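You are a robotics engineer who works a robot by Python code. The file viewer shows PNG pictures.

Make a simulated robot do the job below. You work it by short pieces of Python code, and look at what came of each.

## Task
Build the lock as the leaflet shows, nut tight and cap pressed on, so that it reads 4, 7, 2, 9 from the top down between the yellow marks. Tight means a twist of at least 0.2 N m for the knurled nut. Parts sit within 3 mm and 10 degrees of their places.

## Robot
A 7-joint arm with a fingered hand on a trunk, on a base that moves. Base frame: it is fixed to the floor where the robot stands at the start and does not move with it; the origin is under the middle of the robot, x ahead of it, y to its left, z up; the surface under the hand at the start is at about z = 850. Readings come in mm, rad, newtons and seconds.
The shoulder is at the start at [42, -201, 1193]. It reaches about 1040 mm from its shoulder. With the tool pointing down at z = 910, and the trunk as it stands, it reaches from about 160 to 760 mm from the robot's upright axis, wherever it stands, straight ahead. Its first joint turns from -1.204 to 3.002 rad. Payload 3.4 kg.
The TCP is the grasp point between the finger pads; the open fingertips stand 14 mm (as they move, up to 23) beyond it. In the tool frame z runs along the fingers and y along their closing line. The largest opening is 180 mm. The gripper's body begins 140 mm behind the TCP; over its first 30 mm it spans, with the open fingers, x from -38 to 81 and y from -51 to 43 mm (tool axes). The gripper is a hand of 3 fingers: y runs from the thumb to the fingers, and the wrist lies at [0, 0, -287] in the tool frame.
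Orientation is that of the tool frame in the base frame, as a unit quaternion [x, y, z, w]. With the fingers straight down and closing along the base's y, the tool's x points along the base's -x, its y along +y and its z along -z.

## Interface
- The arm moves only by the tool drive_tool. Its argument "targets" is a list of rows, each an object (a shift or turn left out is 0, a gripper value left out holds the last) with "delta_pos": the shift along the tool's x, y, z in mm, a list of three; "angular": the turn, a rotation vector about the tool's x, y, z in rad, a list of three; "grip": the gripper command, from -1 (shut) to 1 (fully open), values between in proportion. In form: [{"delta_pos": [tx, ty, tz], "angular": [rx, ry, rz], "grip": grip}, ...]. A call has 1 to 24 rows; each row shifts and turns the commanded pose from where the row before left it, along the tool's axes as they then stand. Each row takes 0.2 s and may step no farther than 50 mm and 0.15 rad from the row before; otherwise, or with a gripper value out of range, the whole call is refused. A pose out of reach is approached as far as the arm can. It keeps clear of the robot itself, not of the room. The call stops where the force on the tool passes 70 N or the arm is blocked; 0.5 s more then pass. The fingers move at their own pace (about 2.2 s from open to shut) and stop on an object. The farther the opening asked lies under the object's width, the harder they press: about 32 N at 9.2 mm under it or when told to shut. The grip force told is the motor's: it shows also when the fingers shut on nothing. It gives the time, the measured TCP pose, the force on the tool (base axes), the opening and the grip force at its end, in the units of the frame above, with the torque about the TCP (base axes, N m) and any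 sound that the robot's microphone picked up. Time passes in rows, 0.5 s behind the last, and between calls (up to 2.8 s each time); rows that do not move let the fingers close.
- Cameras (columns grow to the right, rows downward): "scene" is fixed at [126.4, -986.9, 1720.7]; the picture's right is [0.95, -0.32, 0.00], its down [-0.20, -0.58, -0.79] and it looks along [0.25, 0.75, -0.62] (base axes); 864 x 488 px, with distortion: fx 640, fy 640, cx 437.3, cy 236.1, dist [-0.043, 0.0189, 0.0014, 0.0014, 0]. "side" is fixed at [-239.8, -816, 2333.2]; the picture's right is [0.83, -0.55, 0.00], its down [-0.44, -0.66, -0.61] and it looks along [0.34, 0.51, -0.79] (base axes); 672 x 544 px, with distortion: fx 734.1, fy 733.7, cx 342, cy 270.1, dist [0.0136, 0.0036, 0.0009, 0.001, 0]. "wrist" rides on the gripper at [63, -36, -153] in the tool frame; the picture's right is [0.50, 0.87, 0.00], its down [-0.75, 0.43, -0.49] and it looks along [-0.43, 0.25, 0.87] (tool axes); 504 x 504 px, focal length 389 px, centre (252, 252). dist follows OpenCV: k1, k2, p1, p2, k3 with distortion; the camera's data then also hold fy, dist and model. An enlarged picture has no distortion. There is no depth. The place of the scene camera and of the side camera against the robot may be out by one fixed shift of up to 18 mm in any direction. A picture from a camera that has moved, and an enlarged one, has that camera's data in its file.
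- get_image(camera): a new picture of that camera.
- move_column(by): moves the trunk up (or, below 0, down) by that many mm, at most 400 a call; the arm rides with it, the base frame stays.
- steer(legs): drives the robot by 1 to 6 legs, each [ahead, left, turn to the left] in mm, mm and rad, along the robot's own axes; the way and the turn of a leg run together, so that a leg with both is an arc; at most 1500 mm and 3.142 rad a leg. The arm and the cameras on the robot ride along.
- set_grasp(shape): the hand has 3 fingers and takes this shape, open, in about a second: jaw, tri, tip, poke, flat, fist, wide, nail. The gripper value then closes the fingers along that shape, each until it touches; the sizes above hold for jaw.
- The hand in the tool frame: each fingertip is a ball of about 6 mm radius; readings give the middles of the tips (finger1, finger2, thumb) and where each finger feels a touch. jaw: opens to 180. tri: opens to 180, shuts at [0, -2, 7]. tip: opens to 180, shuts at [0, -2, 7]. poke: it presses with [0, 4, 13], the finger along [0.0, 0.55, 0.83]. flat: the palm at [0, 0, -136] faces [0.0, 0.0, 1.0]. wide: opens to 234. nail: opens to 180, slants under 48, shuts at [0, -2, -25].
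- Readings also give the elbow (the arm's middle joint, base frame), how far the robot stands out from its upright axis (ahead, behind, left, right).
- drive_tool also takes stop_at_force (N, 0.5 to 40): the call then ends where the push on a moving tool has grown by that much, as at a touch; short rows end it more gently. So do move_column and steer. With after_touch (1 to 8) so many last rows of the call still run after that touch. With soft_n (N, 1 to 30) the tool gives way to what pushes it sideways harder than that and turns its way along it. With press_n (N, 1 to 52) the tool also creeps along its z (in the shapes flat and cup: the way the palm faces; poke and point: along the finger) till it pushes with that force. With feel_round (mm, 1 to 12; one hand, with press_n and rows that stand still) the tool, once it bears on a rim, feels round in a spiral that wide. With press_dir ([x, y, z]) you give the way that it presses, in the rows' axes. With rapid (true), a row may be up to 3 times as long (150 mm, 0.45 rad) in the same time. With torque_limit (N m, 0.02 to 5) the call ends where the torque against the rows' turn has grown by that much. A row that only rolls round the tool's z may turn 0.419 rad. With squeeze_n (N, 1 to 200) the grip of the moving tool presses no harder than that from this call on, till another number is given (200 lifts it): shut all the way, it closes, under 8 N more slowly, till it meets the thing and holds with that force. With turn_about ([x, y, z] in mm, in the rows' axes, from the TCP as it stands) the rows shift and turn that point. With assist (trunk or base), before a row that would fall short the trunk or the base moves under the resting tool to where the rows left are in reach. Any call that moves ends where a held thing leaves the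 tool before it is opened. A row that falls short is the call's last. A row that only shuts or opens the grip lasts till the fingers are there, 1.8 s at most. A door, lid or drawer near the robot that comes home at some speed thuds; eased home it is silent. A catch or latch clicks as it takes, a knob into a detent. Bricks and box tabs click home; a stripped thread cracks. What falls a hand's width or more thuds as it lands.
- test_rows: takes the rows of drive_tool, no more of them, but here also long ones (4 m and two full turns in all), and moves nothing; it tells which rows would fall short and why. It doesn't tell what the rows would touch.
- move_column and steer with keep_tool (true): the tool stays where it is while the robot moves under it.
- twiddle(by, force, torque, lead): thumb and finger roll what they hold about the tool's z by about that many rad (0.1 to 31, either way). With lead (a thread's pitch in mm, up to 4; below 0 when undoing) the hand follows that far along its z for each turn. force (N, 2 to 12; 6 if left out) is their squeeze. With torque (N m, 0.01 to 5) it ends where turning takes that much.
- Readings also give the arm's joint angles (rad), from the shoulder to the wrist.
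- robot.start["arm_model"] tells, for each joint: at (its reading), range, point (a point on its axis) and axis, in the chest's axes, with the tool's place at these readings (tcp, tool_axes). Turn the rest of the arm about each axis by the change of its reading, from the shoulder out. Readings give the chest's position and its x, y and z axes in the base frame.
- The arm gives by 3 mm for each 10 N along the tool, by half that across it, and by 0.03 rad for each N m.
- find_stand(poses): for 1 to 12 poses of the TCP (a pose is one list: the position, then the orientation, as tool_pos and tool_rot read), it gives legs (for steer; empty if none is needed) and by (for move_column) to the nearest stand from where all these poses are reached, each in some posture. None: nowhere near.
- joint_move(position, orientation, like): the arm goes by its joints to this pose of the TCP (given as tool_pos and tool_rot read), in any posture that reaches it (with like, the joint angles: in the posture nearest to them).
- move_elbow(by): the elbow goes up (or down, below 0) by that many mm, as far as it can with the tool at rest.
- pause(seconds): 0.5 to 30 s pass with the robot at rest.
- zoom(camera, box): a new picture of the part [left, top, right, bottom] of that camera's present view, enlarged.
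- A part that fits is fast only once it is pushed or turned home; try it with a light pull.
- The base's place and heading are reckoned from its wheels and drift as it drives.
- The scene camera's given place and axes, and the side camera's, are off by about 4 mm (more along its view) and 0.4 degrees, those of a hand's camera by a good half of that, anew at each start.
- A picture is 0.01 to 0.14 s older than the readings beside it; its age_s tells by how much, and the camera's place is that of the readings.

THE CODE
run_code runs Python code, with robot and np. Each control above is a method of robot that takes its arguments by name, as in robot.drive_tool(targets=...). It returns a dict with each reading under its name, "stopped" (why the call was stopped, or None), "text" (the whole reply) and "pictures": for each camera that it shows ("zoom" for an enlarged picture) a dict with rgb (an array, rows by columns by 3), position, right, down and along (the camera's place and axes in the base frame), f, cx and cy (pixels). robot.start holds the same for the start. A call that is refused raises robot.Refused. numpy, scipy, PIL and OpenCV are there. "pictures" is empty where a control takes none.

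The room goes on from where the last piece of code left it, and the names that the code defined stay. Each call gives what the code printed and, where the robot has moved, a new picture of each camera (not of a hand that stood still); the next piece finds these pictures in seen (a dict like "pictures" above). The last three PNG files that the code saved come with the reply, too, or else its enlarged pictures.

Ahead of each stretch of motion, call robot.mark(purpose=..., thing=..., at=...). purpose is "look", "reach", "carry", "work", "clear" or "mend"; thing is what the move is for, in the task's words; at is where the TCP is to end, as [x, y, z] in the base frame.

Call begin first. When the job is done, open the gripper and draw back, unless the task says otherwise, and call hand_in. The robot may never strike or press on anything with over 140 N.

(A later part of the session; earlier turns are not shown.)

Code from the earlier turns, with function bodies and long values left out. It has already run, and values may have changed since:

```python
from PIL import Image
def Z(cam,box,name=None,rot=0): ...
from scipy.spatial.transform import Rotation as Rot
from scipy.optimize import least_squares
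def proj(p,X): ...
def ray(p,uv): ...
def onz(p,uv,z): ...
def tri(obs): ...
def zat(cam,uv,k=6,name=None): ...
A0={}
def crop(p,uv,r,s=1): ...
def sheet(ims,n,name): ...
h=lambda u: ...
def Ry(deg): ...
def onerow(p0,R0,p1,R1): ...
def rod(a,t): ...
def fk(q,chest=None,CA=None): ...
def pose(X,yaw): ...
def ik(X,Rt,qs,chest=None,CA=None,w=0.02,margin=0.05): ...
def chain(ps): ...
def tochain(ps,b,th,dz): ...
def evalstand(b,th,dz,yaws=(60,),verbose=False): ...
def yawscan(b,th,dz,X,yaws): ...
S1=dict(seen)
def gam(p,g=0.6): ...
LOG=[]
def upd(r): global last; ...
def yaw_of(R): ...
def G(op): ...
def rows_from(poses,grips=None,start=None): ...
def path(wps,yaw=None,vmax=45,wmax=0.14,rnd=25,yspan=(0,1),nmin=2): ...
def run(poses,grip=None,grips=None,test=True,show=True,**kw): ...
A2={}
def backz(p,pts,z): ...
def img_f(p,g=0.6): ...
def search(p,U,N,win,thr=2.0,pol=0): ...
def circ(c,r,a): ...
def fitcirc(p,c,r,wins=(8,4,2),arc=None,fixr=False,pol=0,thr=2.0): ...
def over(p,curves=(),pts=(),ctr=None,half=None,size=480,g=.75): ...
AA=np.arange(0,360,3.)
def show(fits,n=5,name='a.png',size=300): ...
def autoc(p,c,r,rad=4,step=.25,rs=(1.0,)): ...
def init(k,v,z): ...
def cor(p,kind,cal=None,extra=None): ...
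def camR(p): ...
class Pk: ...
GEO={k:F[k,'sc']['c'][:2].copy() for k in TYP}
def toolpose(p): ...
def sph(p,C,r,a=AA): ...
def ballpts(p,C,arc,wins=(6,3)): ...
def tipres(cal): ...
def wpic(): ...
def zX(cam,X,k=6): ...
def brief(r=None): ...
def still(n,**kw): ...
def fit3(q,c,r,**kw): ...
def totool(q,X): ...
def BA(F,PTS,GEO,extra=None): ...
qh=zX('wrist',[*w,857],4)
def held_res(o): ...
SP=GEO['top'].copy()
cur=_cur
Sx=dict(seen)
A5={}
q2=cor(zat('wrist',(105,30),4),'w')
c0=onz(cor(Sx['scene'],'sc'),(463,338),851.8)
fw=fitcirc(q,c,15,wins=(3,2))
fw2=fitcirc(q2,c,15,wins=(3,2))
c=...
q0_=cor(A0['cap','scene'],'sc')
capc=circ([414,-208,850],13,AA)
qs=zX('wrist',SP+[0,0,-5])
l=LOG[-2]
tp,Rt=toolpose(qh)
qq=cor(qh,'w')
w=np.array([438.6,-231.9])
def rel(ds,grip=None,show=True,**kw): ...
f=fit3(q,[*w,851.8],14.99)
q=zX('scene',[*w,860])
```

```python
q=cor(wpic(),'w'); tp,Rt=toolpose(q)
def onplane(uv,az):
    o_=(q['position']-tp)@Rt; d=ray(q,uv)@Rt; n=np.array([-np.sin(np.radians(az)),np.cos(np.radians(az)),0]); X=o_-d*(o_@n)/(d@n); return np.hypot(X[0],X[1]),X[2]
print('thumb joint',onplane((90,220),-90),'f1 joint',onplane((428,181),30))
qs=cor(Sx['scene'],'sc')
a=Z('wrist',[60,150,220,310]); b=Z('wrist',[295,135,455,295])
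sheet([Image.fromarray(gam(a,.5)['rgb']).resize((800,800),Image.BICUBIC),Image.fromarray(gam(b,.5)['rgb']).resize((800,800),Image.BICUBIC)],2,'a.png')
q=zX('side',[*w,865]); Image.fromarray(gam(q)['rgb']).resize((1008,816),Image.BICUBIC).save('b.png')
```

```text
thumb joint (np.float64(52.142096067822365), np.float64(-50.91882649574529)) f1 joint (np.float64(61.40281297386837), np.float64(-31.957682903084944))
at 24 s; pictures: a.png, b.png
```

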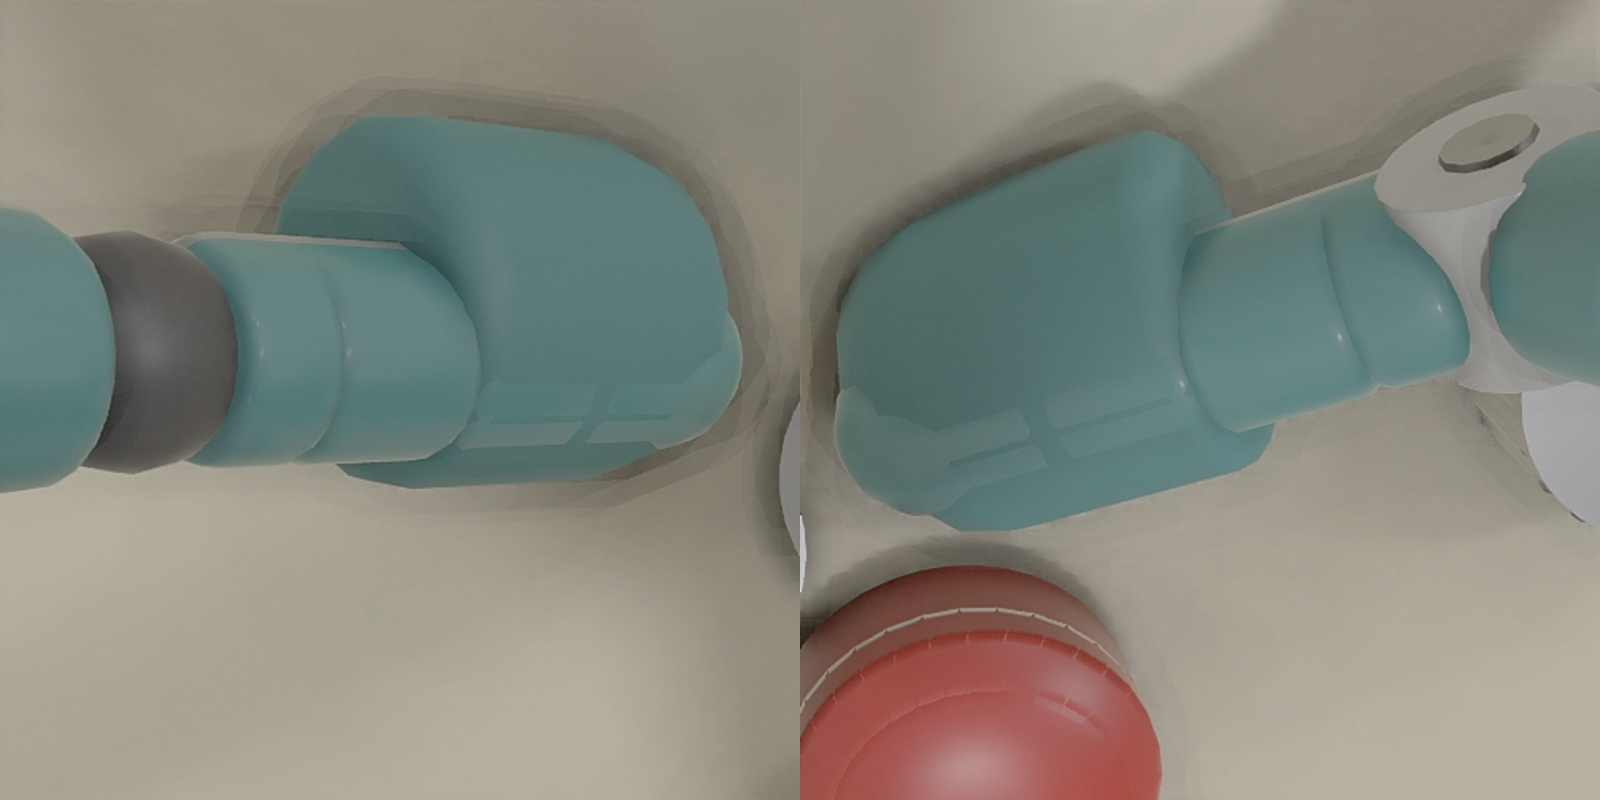

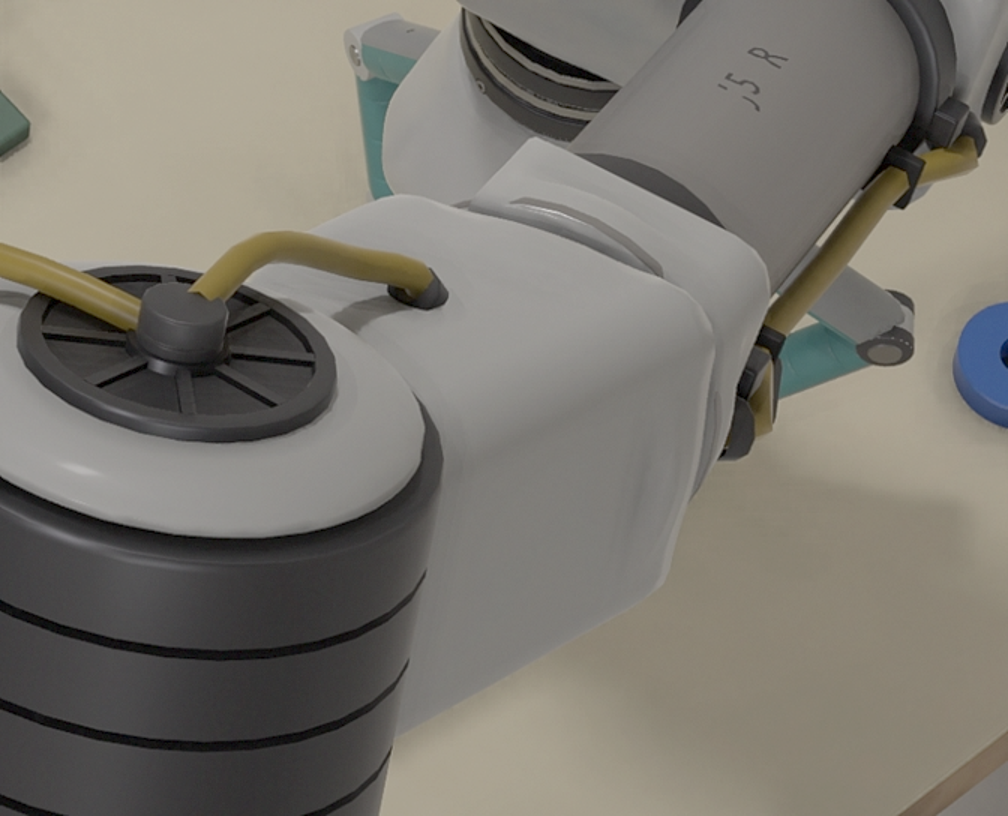

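```python
def fit_tilt(q,c,radii,wins=(6,3,2),mask=None,n0=(0,0)):
    """rings of known radii in one plane: middle and tilt"""
    x=np.r_[c,n0].astype(float); a=np.arange(0,360,2.)
    def ring(x,r_,a):
        R=Rot.from_rotvec([x[3],x[4],0]); return x[:3]+R.apply(circ([0,0,0],r_,a))
    for win in wins:
        Es=[]
        for r_ in radii:
            U=proj(q,ring(x,r_,a)); T_=proj(q,ring(x,r_,a+.1))-U; N=np.c_[T_[:,1],-T_[:,0]]; N/=np.linalg.norm(N,axis=1)[:,None]
            E,ok=search(q,U,N,win,3)
            for s_ in (-4,4):
                Q=E+N*s_; col=img_f(q)[np.clip(Q[:,1].astype(int),0,q['rgb'].shape[0]-1),np.clip(Q[:,0].astype(int),0,q['rgb'].shape[1]-1)]
                ok&=~((col[:,1]-col[:,0]>12)&(col[:,2]-col[:,0]>8)&(col[:,2]-col[:,1]<15))
            Es.append(E[ok])
        def res(x):
            R=Rot.from_rotvec([x[3],x[4],0]); n=R.apply([0,0,1]); out=[]
            for r_,E in zip(radii,Es):
                d=np.c_[(E[:,0]-q['cx'])/q['f'],(E[:,1]-q['cy'])/q['f'],np.ones(len(E))]@camR(q)
                X=q['position']+d*(((x[:3]-q['position'])@n)/(d@n))[:,None]; out.append((np.linalg.norm(X-x[:3],axis=1)-r_)*q['f']/np.linalg.norm(x[:3]-q['position']))
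            return np.r_[np.concatenate(out),x[3:]*2]
        s=least_squares(res,x,loss='cauchy',f_scale=max(.4,win/6)); x=s.x
    tp,Rt=toolpose(q); n=Rot.from_rotvec([x[3],x[4],0]).apply([0,0,1])@Rt
    return dict(X=x[:3],t=totool(q,x[:3]),tilt=np.degrees(n[:2]),n=int((np.abs(s.fun)<.8).sum()),curves=[ring(x,r_,AA) for r_ in radii],p=q)
def washer_in_hand():
    tp,Rt=toolpose(wpic()); c=tp+Rt@np.array([0,.3,-19.6]); q=zX('wrist',c,4)
    c,rr=autoc(q,c,8.46,rad=3,rs=(.98,1,1.02)); f=fit_tilt(q,c,[8.46,14.99]); print('washer in tool',f['t'],'tilt',f['tilt'],f['n']); return f
f0=washer_in_hand()
r=upd(robot.drive_tool(targets=still(1,grip=-1)+still(2),press_n=4,squeeze_n=5)); brief()
f1=washer_in_hand()
rel([(0,0,-3),(0,0,-5)])
f2=washer_in_hand()
sheet([over(f['p'],f['curves'],size=600) for f in (f1,f2)],2,'a.png')
```

```text
washer in tool [  0.71  -0.02 -19.85] tilt [-0.38 -0.26] 362
t 25.2 pos [ 440.42 -231.79  831.85] yaw 49.11 zax [ 3. -1.] F [-0.3, 0.5, 3.5] T [-0.03, 0.02, -0.03] op 22.5 gf 5.3 stop None
   tips [[15.6, 9.9, -24.3], [-17.4, 10.1, -25.1], [0.1, -14.6, -24.8]] {'mean force': [1.3, -0.63, 3.93], 'touch': [[10.5, 8.4, -18.7], [-15.0, 7.5, -18.4], [-0.8, -14.1, -19.4]]}
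washer in tool [ -0.5    0.57 -19.36] tilt [-0.29 -0.28] 274
t 26.1 pos [ 439.23 -229.61  838.49] yaw 49.11 zax [-0.  1.] F [0.4, 0.6, 0.1] T [-0.01, -0.01, -0.03] op 22.4 gf 5.3 stop None
   tips [[13.4, 9.3, -24.4], [-17.8, 8.7, -25.1], [0.1, -16.3, -24.7]] {'touch': [[10.9, 8.9, -19.3], [-15.2, 4.9, -19.0], [1.5, -15.8, -18.9]]}
washer in tool [ -0.49  -0.58 -19.48] tilt [-0.02 -1.48] 239
at 26 s; pictures: scene, wrist, side, a.png
```

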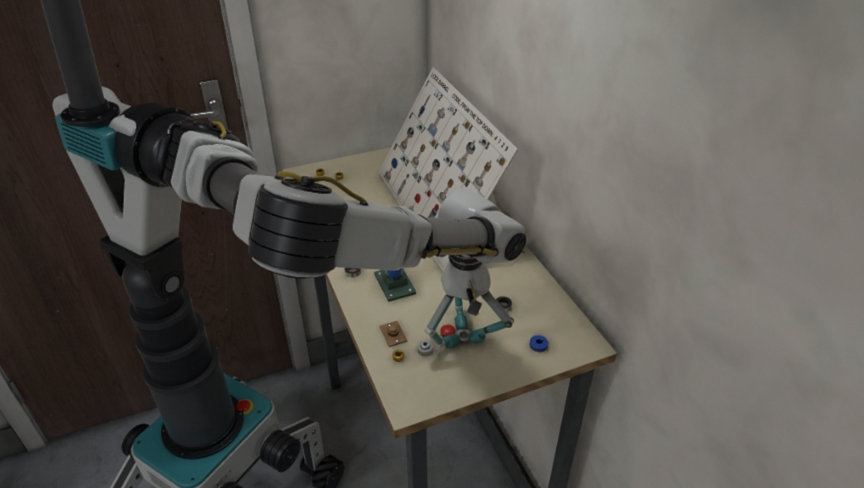

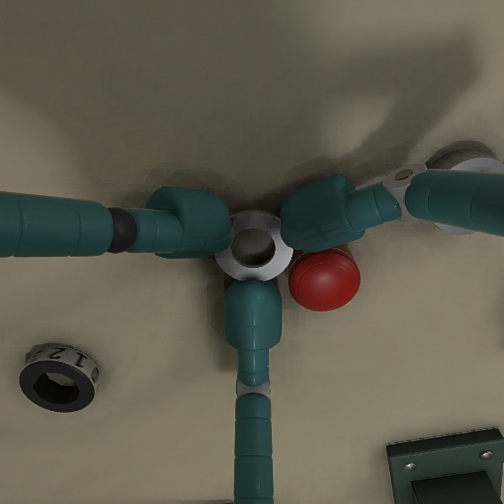

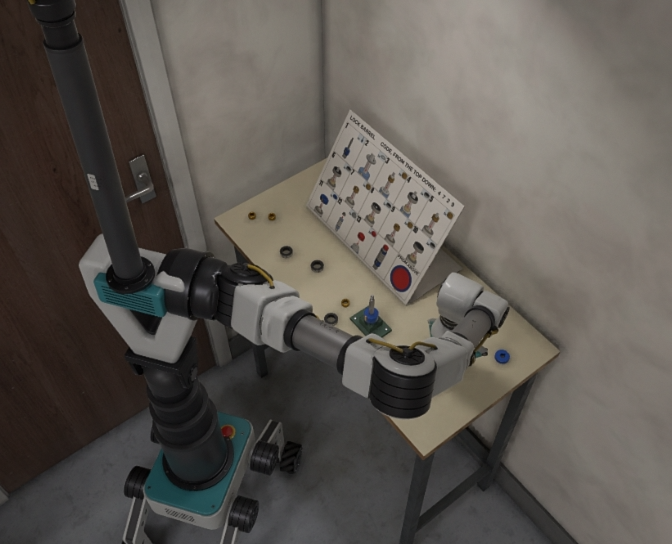

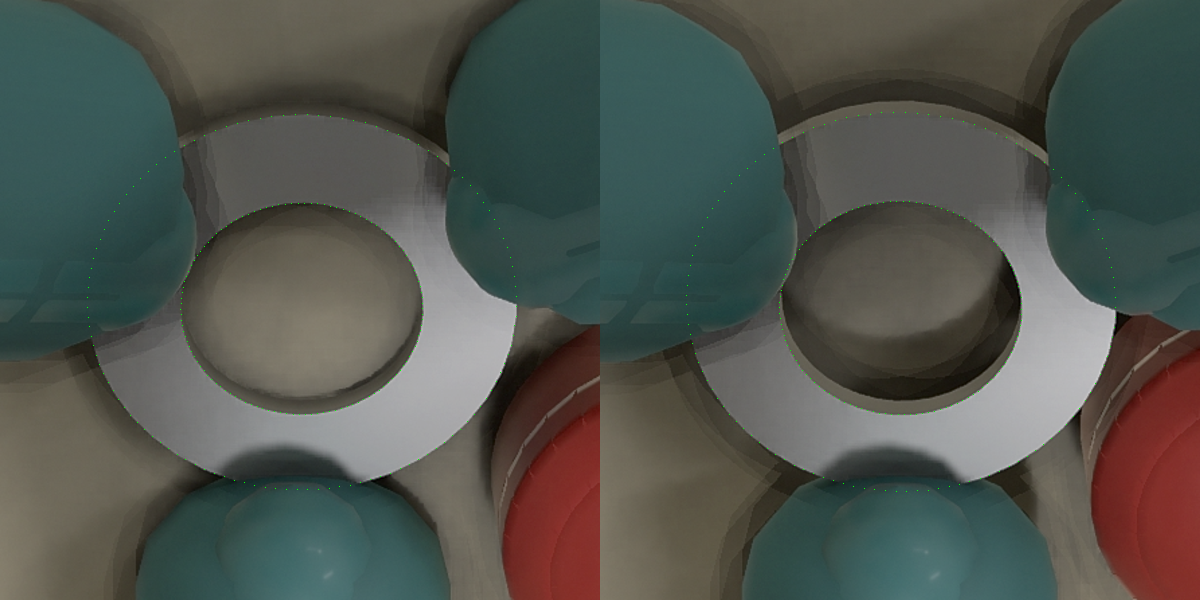

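```python
robot.mark(purpose="carry",thing="washer",at=[float(SP[0]),float(SP[1]),885])
rel([(0,0,-4),(0,0,-8),(0,0,-6)])
f3=washer_in_hand()
sheet([over(f['p'],f['curves'],size=600) for f in (f2,f3)],2,'a.png')
```

```text
t 27.1 pos [ 440.1  -230.28  856.31] yaw 49.10 zax [-0. -0.] F [-0.6, -0.1, 0.3] T [-0.01, -0.03, -0.01] op 22.1 gf 4.6 stop None
   tips [[13.4, 9.3, -24.4], [-17.7, 8.8, -24.2], [0.1, -16.3, -24.7]] {'touch': [[10.6, 9.4, -19.0], [-14.9, 5.1, -18.2], [0.7, -14.6, -18.4]]}
washer in tool [ -0.45  -0.52 -19.27] tilt [-1.65 -0.54] 251
at 27 s; pictures: scene, wrist, side, a.png
```

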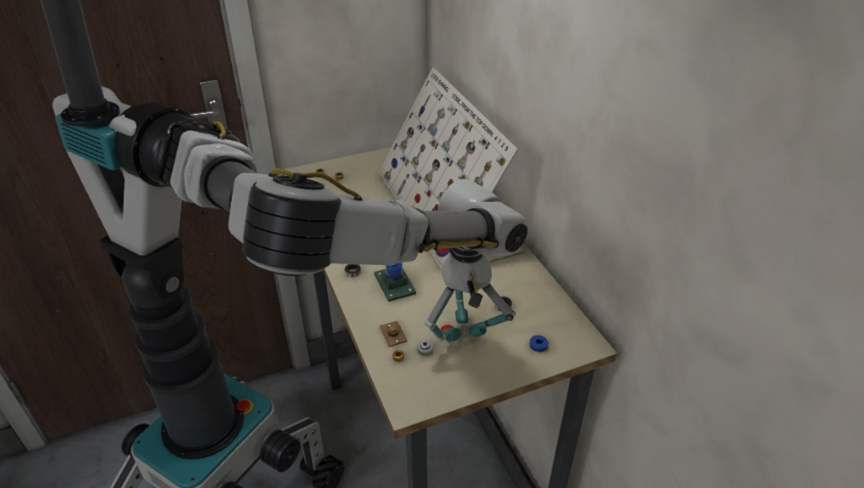

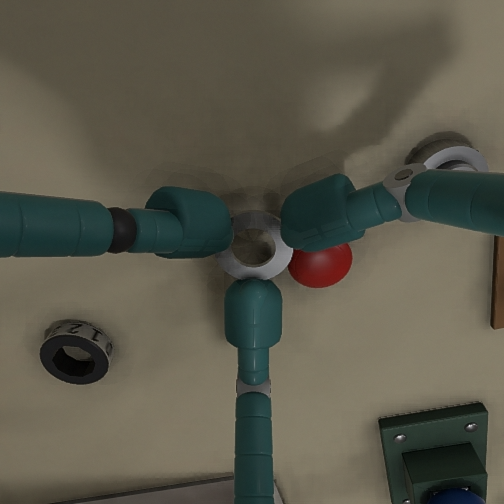

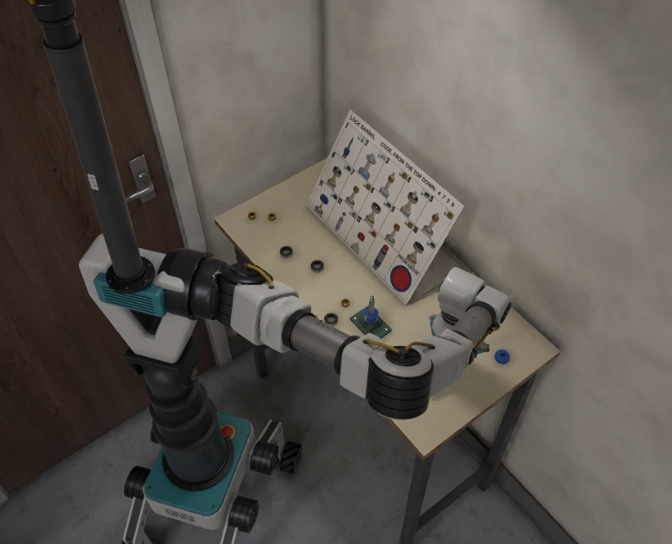

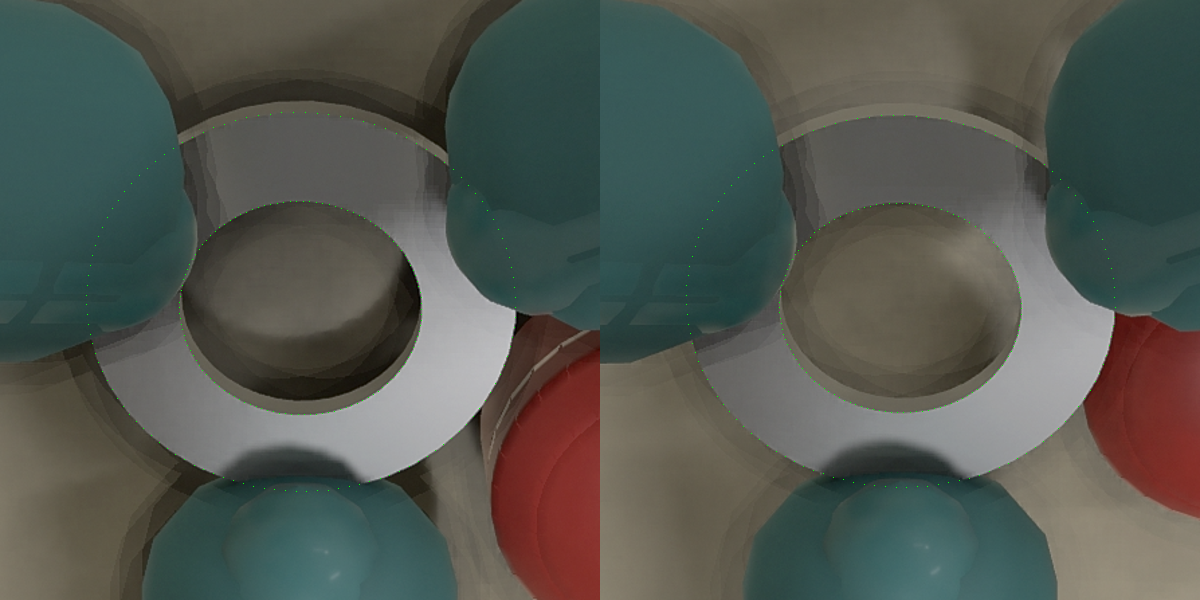

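```python
upd(robot.pause(seconds=1.5)); brief()
f4=washer_in_hand()
sheet([over(f['p'],f['curves'],size=600) for f in (f3,f4)],2,'a.png')
```

```text
t 28.6 pos [ 440.07 -230.22  856.27] yaw 49.09 zax [-1. -0.] F [-0.4, 0.5, -0.3] T [-0.01, -0.01, -0.02] op 22.1 gf 5.0 stop None
   tips [[13.4, 9.3, -24.4], [-17.7, 8.8, -24.2], [0.1, -16.3, -24.7]] {'mean force': [0.2, -0.02, -0.04], 'touch': [[10.9, 8.3, -19.3], [-14.5, 5.0, -17.2], [0.9, -15.4, -19.6]]}
washer in tool [ -0.45  -0.52 -19.26] tilt [-1.7  -0.52] 248
at 29 s; pictures: scene, wrist, side, a.png
```

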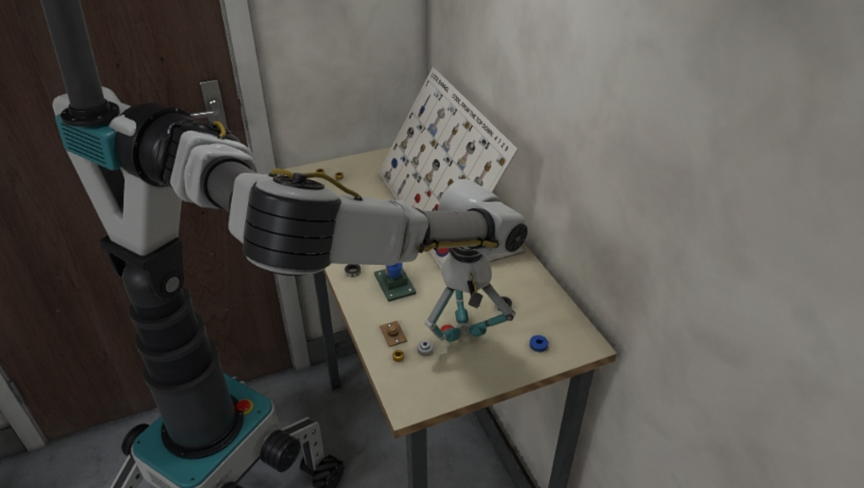

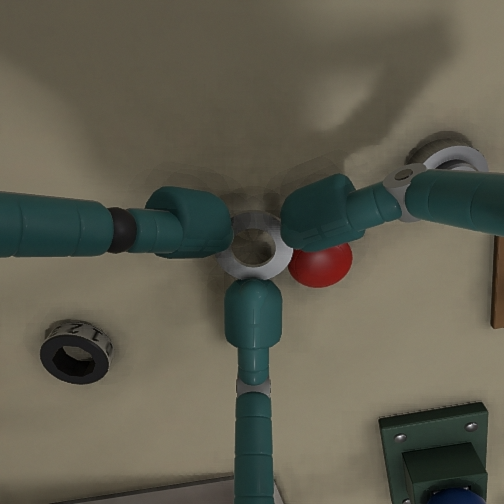

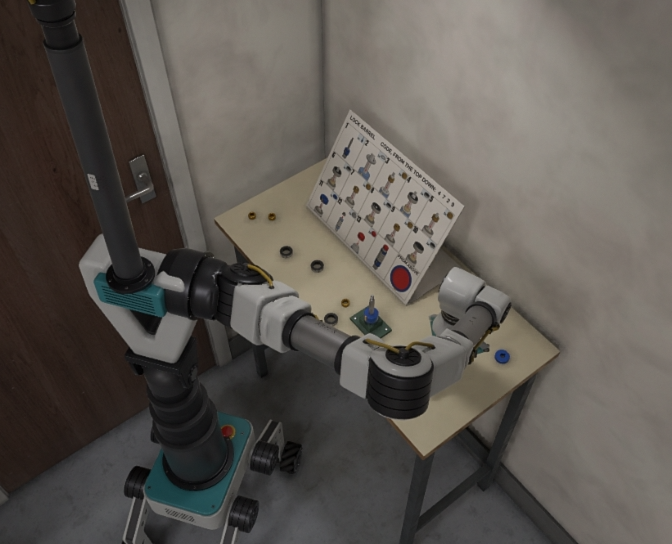

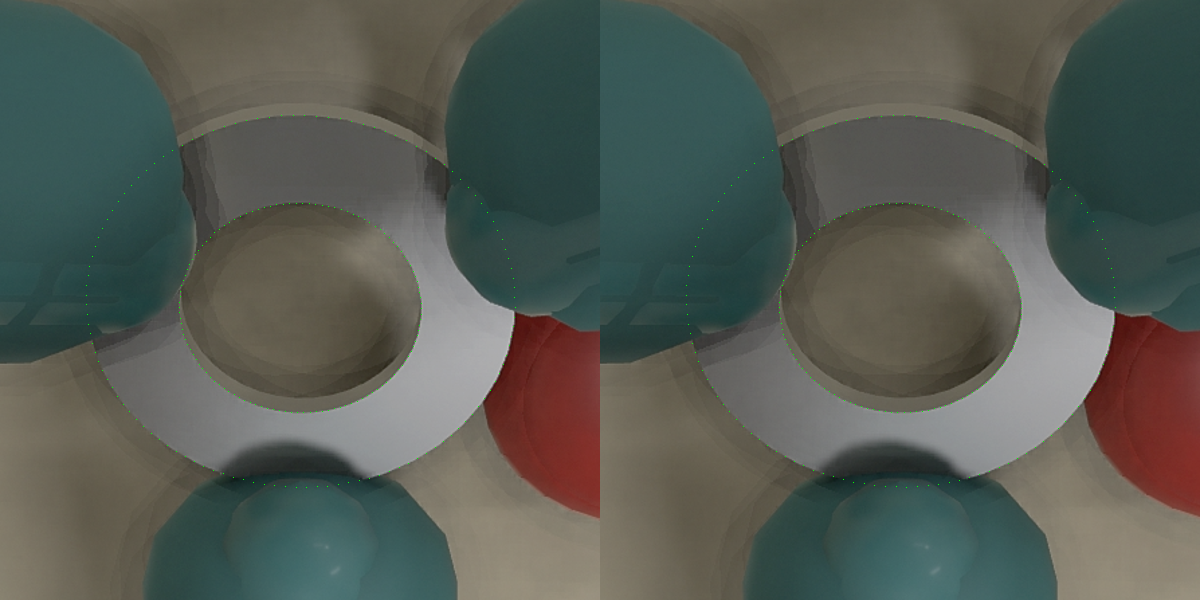

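```python
def soft(wps,n,yaw=None,rnd=30,yspan=(0,1)):
    """the same path, timed with a cosine speed profile"""
    p,R=cur(); P=[(p,R)]+path(wps,yaw,vmax=.5,wmax=.004,rnd=rnd,yspan=yspan)
    u=np.arange(1,n+1)/n; s=(u-np.sin(2*np.pi*u)/(2*np.pi))*.6+.4*(1-np.cos(np.pi*u))/2
    return [P[int(round(x*(len(P)-1)))] for x in s]
run(soft([[432,-210,872],[392,-125,890]],13))
f5=washer_in_hand()
sheet([over(f['p'],f['curves'],size=600) for f in (f4,f5)],2,'a.png')
```

```text
t 31.8 pos [ 391.57 -125.99  888.54] yaw 49.04 zax [-0.  1.] F [-0.4, -0.4, -0.8] T [0.0, 0.01, 0.0] op 22.3 gf 5.4 stop None
   tips [[13.4, 9.3, -24.4], [-15.3, 9.7, -24.8], [0.1, -16.2, -26.1]] {'touch': [[10.4, 9.0, -19.8], [-14.3, 5.4, -19.3], [0.8, -15.2, -19.1]]}
washer in tool [ -0.22  -1.27 -19.51] tilt [-0.26 -1.25] 253
at 32 s; pictures: scene, wrist, side, a.png
```

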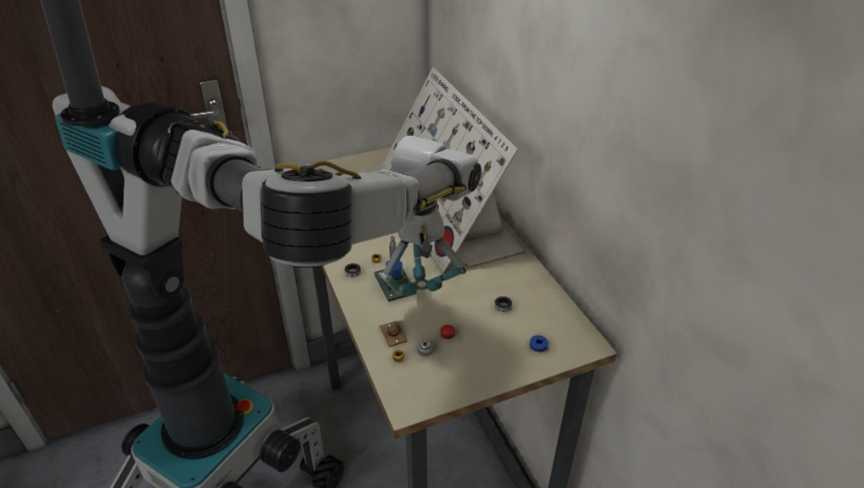

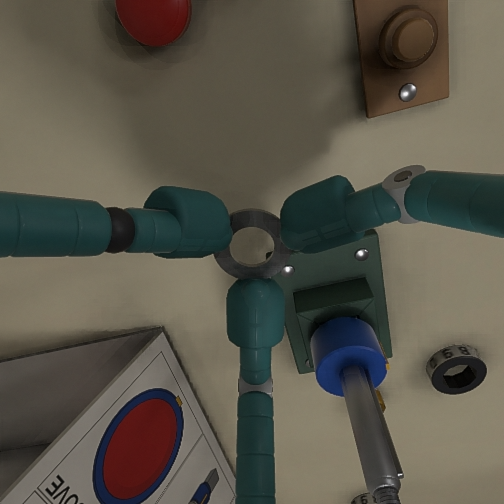

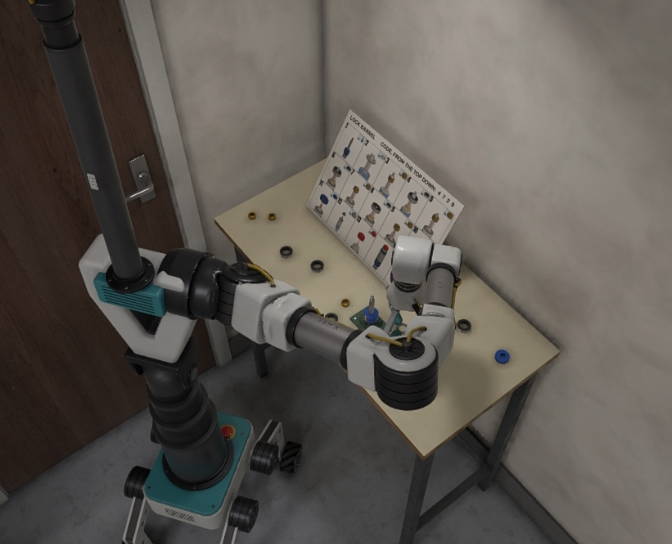

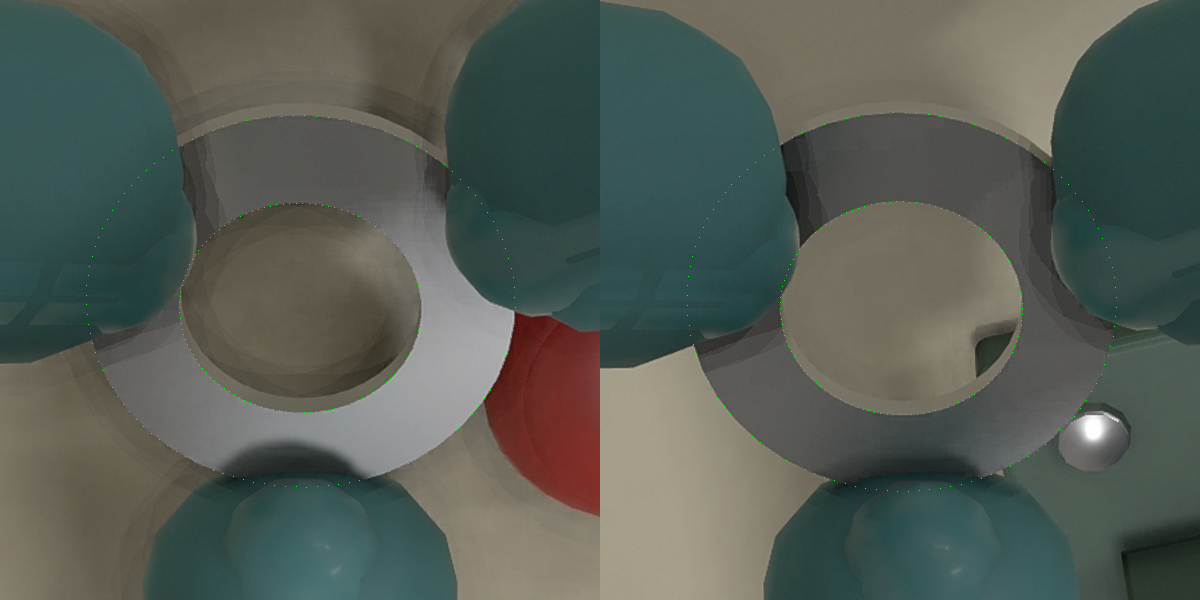

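```python
A6={'base':zX('wrist',[*SP[:2],895],4),'key':zX('wrist',[*SP[:2],945],5),'whB':zX('wrist',[*GEO['whB'],859])}
off=Ry(49).apply([-.22,-1.27,0])
tg=SP-off
run(soft([[382,-100,960],[tg[0]+2,tg[1]-8,968],[tg[0],tg[1],962]],15,rnd=25))
f6=washer_in_hand()
q=zX('wrist',SP,6)
sheet([over(f6['p'],f6['curves'],size=600),over(q,[circ(SP,2.7,AA)],half=250,size=600)],2,'a.png')
```

```text
t 35.0 pos [359.58 -45.47 962.82] yaw 49.08 zax [-0. -1.] F [0.4, 0.2, 0.2] T [0.01, -0.03, 0.01] op 22.4 gf 4.9 stop None
   tips [[14.4, 7.9, -24.6], [-16.3, 8.4, -24.0], [0.1, -16.4, -26.4]] {'touch': [[11.1, 7.3, -18.9], [-13.3, 7.3, -19.3], [0.0, -15.6, -19.1]]}
washer in tool [ -0.49  -1.51 -19.39] tilt [-0.23 -0.56] 252
at 35 s; pictures: scene, wrist, side, a.png
```

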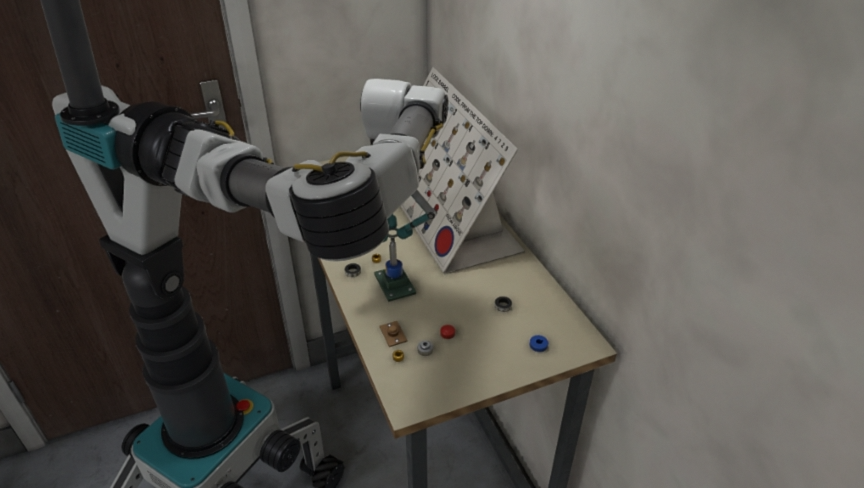

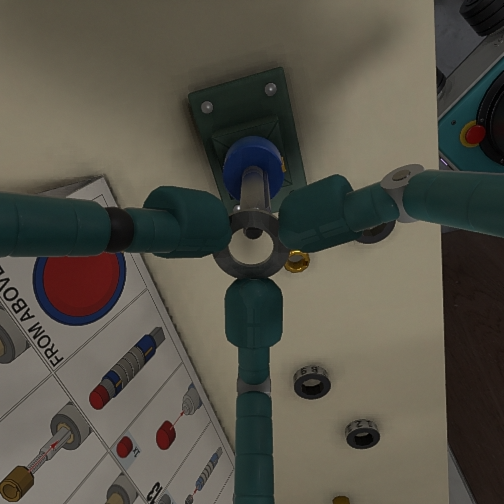

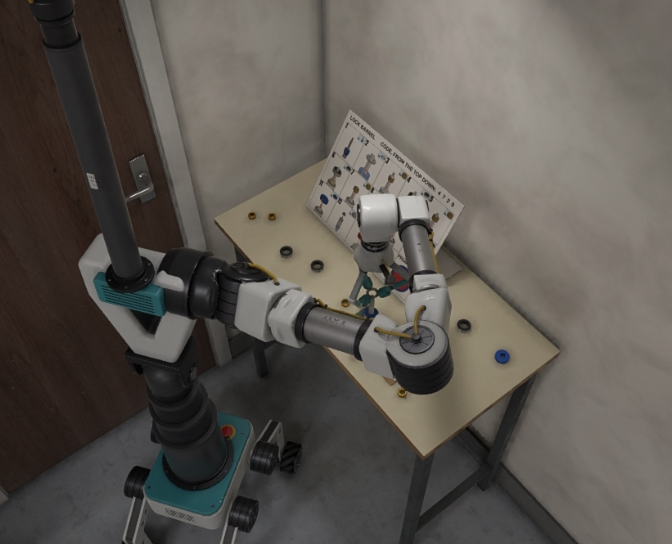

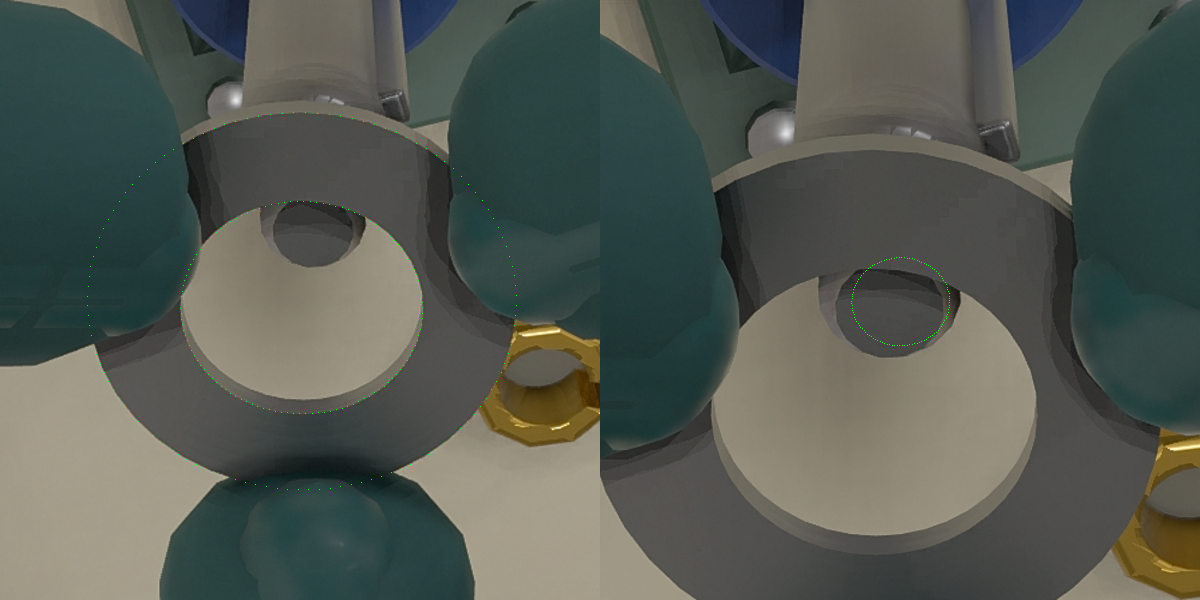

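```python
qn=zX('wrist',[*SP[:2],935],3); A7={'all':qn,'tip':q,'blue':zX('wrist',[*SP[:2],900],5)}
def vline(xy,z0,z1,n=30): return np.c_[np.full(n,xy[0]),np.full(n,xy[1]),np.linspace(z0,z1,n)]
def sil(p,c,r,z0,z1,n=30):
    d=p['position'][:2]-c[:2]; L=np.linalg.norm(d); az=np.arctan2(d[1],d[0]); b=np.arccos(r/L)
    return [vline(c[:2]+r*np.array([np.cos(az+s*b),np.sin(az+s*b)]),z0,z1,n) for s in(1,-1)]
def seg(a,b,n=12): return np.array(a)+np.outer(np.linspace(0,1,n),np.array(b)-a)
KEY=184.1
def spmodel(p,c,M):
    u=np.array([np.cos(np.radians(KEY)),np.sin(np.radians(KEY)),0]); v=np.array([-u[1],u[0],0]); o_=np.r_[c[:2],c[2]+M['zk']]
    K=[o_+u*a+v*b for a,b in[(5.8,M['kw']),(M['kr'],M['kw']),(M['kr'],-M['kw']),(5.8,-M['kw'])]]
    return [circ(c,M['rt'],AA),circ(c+[0,0,M['zt2']],4,AA),circ(c+[0,0,M['zs']],6,AA),circ(c+[0,0,M['zb']],17,AA),circ(c+[0,0,M['zb2']],17,AA)]+sil(p,c,6,c[2]+M['zb'],c[2]+M['zs'],80)+[seg(K[i],K[i+1]) for i in range(3)]
M=dict(rt=3.,zt2=-1.8,zs=-16.5,zb=-69.5,zb2=-89,zk=-18.7,kw=1.25,kr=8.0)
ims=[]
for p_,nm in [(A5['sp'],'w5'),(cor(A2['plate','wrist'],'w'),'w2'),(A7['tip'],'w7'),(cor(A0['base','wrist'],'w0'),'w0')]:
    c,rr=autoc(p_,SP,3,rad=2,step=.1,rs=np.arange(.9,1.1,.03)); f=fitcirc(p_,c,rr,wins=(2,1.5)); print(nm,f['c'],f['r'],f['n'])
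    ims.append(over(p_,spmodel(p_,f['c'],M),ctr=(252,252),half=250,size=800))
sheet(ims,2,'a.png')
p_=cor(A0['base','scene'],'sc'); over(p_,spmodel(p_,SP,M),ctr=(430,180),half=150,size=1050).save('b.png')
```

```text
w5 [358.12 -49.12 971.7 ] 2.945044201461918 114
w2 [358.99 -47.11 971.7 ] 2.9873185160549185 78
w7 [360.16 -46.42 971.7 ] 2.9747118372448598 90
w0 [359.3 -46.8 971.7] 2.976653209507025 120
at 35 s; pictures: a.png, b.png
```

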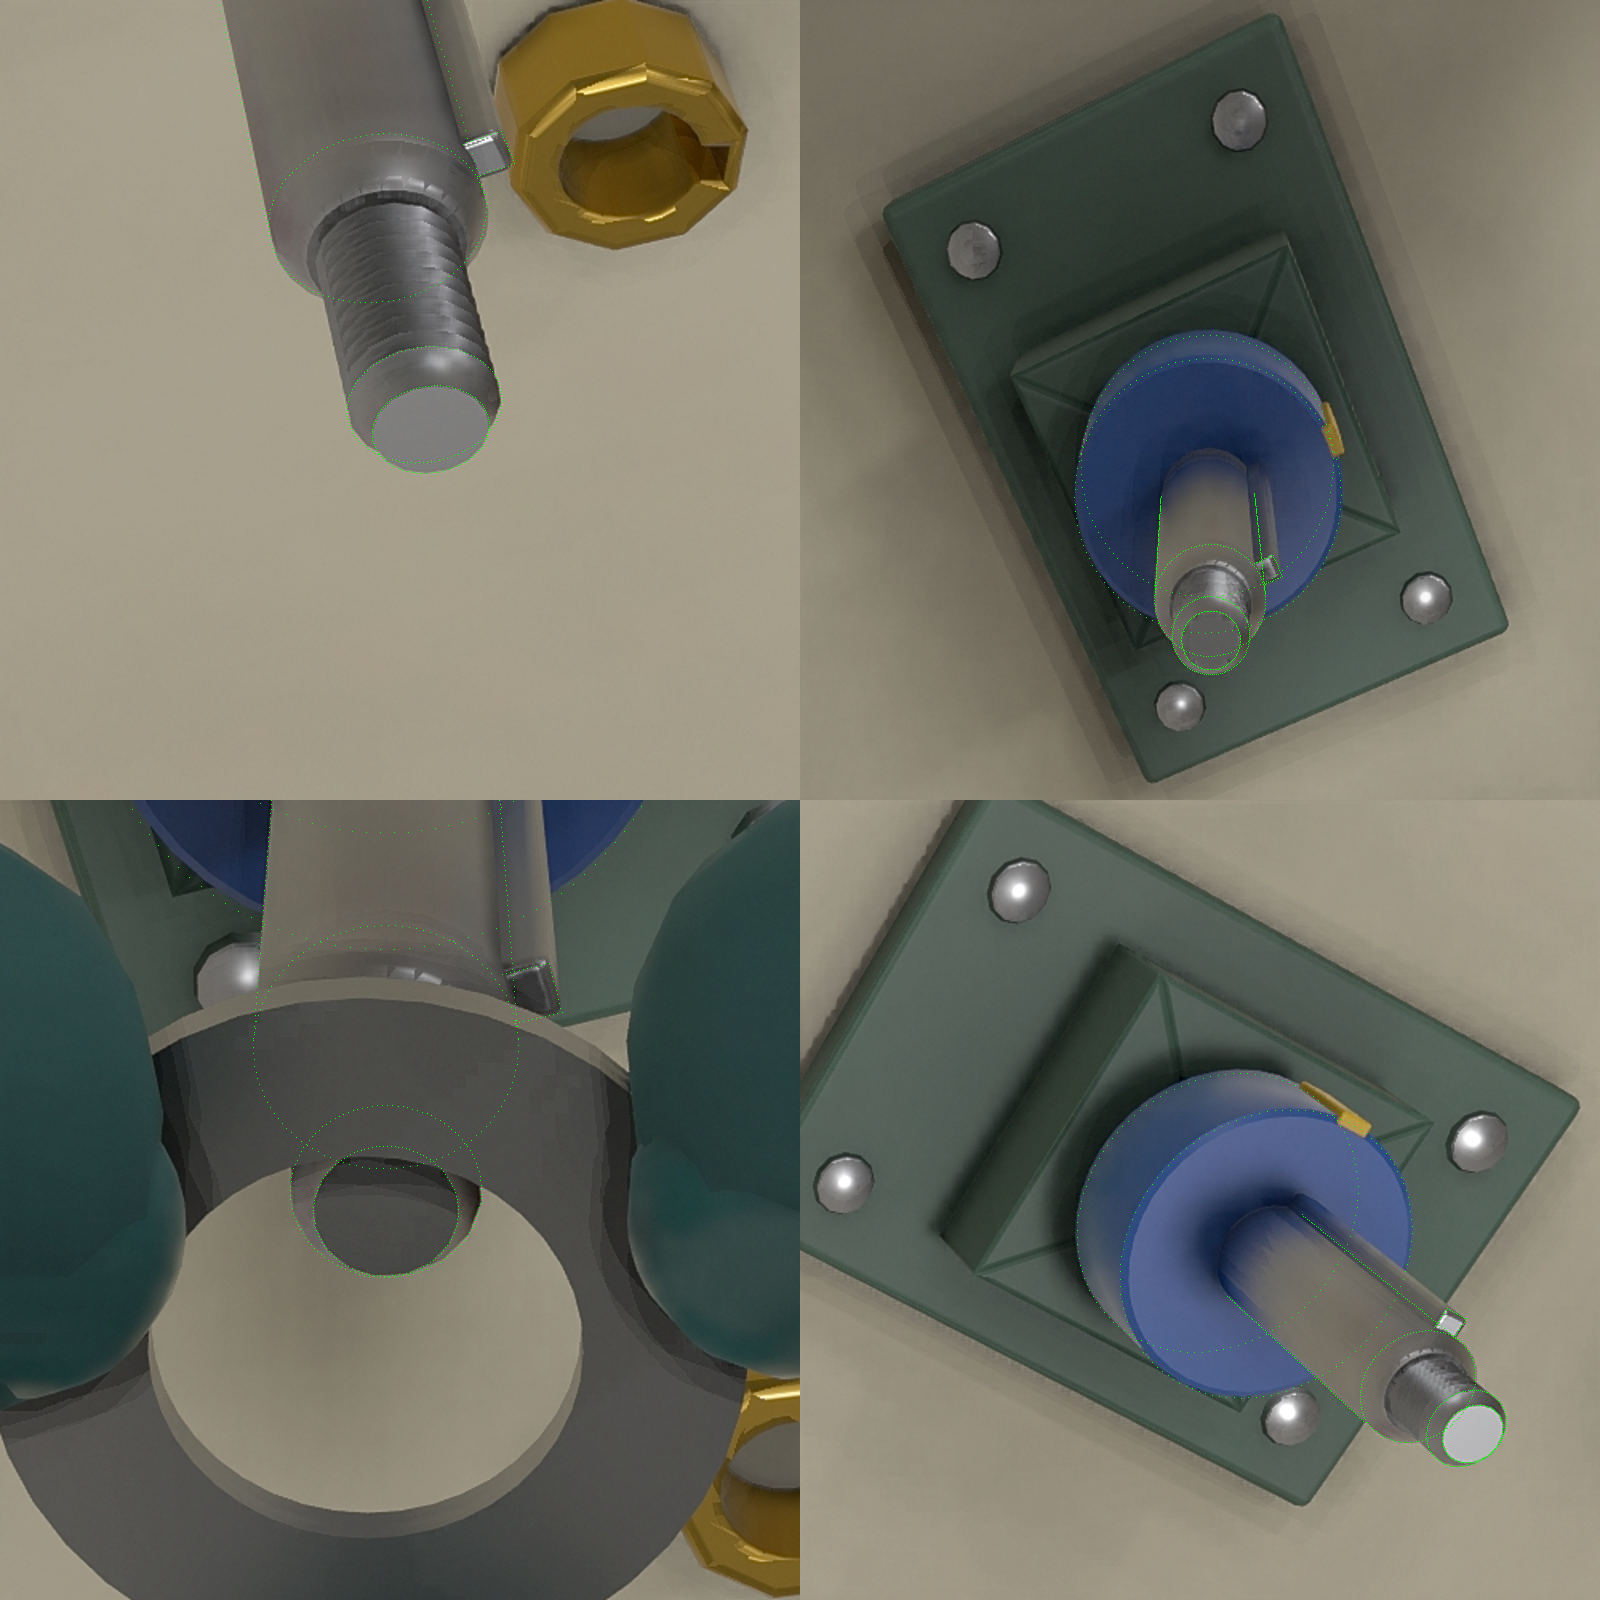

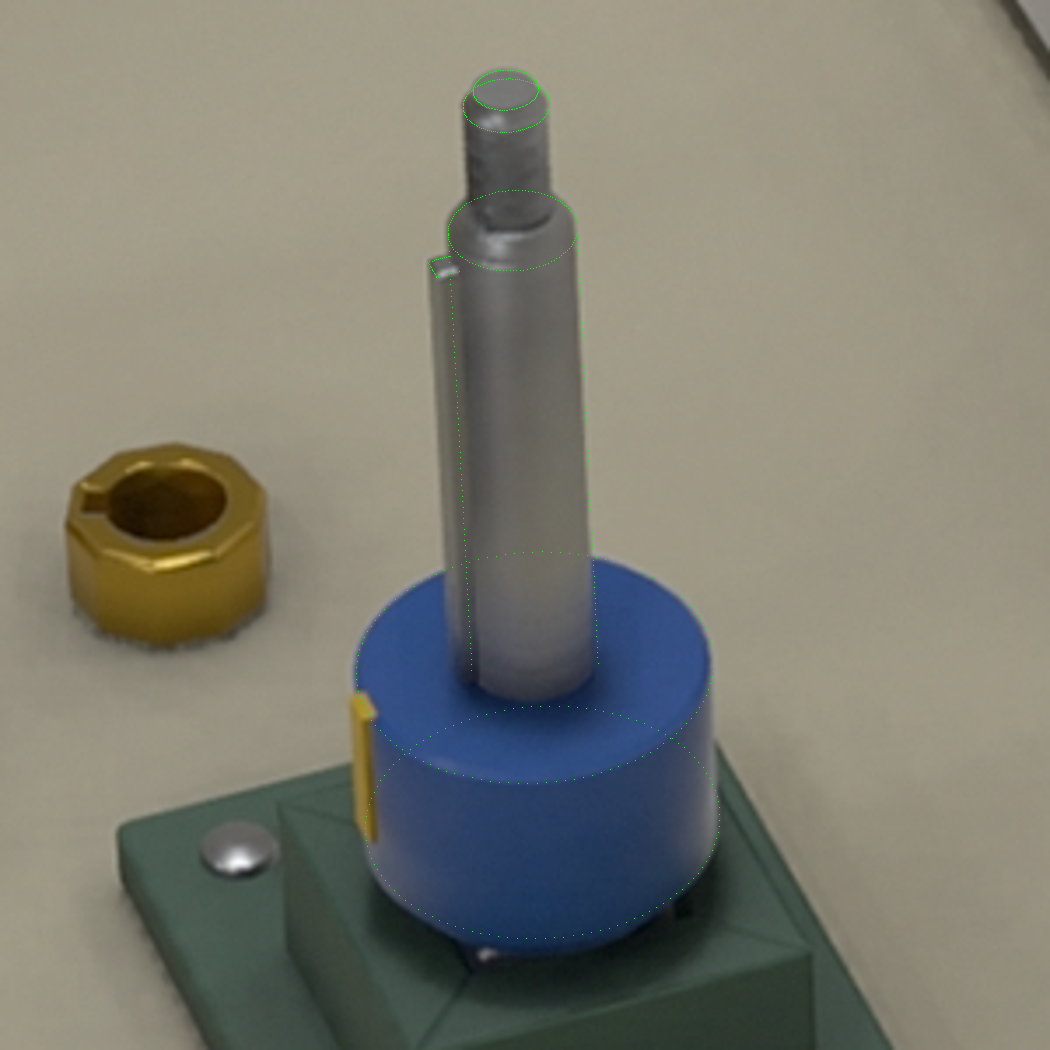

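```python
UK=np.array([np.cos(np.radians(KEY)),np.sin(np.radians(KEY)),0])
def relw(D,n,dyaw=0,lead=1.0,**kw):
    """shift by D (base axes) in n eased rows; the sideways part and the turn are done in the first `lead` of the rows"""
    p,R=cur(); u=np.arange(1,n+1)/n; s=(1-np.cos(np.pi*u))/2*.7+.3*u; ul=np.minimum(u/lead,1); sl=(1-np.cos(np.pi*ul))/2*.5+.5*ul
    return run([(p+np.array([D[0]*b,D[1]*b,D[2]*a]),Rot.from_euler('z',dyaw*b,degrees=True)*R) for a,b in zip(s,sl)],**kw)
e=np.array([360.16,-46.42,0])+.9*UK-f6['X']; print(e[:2])
relw([e[0],e[1],-23],6,lead=.5)
f7=washer_in_hand()
q=zX('wrist',SP+[0,0,-6],6); c,rr=autoc(q,SP,3,rad=2.5,step=.1,rs=(.97,1,1.03)); ft=fitcirc(q,c,2.98,wins=(2,1.5),fixr=True); print(ft['c'],ft['n'],f7['X'])
sheet([over(f7['p'],f7['curves'],size=700),over(q,spmodel(q,ft['c'],M),ctr=(252,252),half=250,size=700)],2,'a.png')
```

```text
[-1.85 -0.76]
t 36.8 pos [357.53 -47.08 939.35] yaw 48.99 zax [ 1. -0.] F [-0.8, -0.4, 0.4] T [-0.01, 0.04, -0.02] op 22.4 gf 5.2 stop None
   tips [[14.4, 7.9, -24.6], [-16.3, 8.4, -24.0], [0.1, -16.4, -26.4]] {'touch': [[11.6, 7.2, -19.4], [-13.0, 5.7, -18.9], [-0.6, -16.8, -19.4]]}
washer in tool [ -0.52  -1.46 -19.26] tilt [-0.29 -0.47] 200
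[359.64 -48.29 971.7 ] 90 [358.67 -48.71 958.87]
at 37 s; pictures: scene, wrist, side, a.png
```

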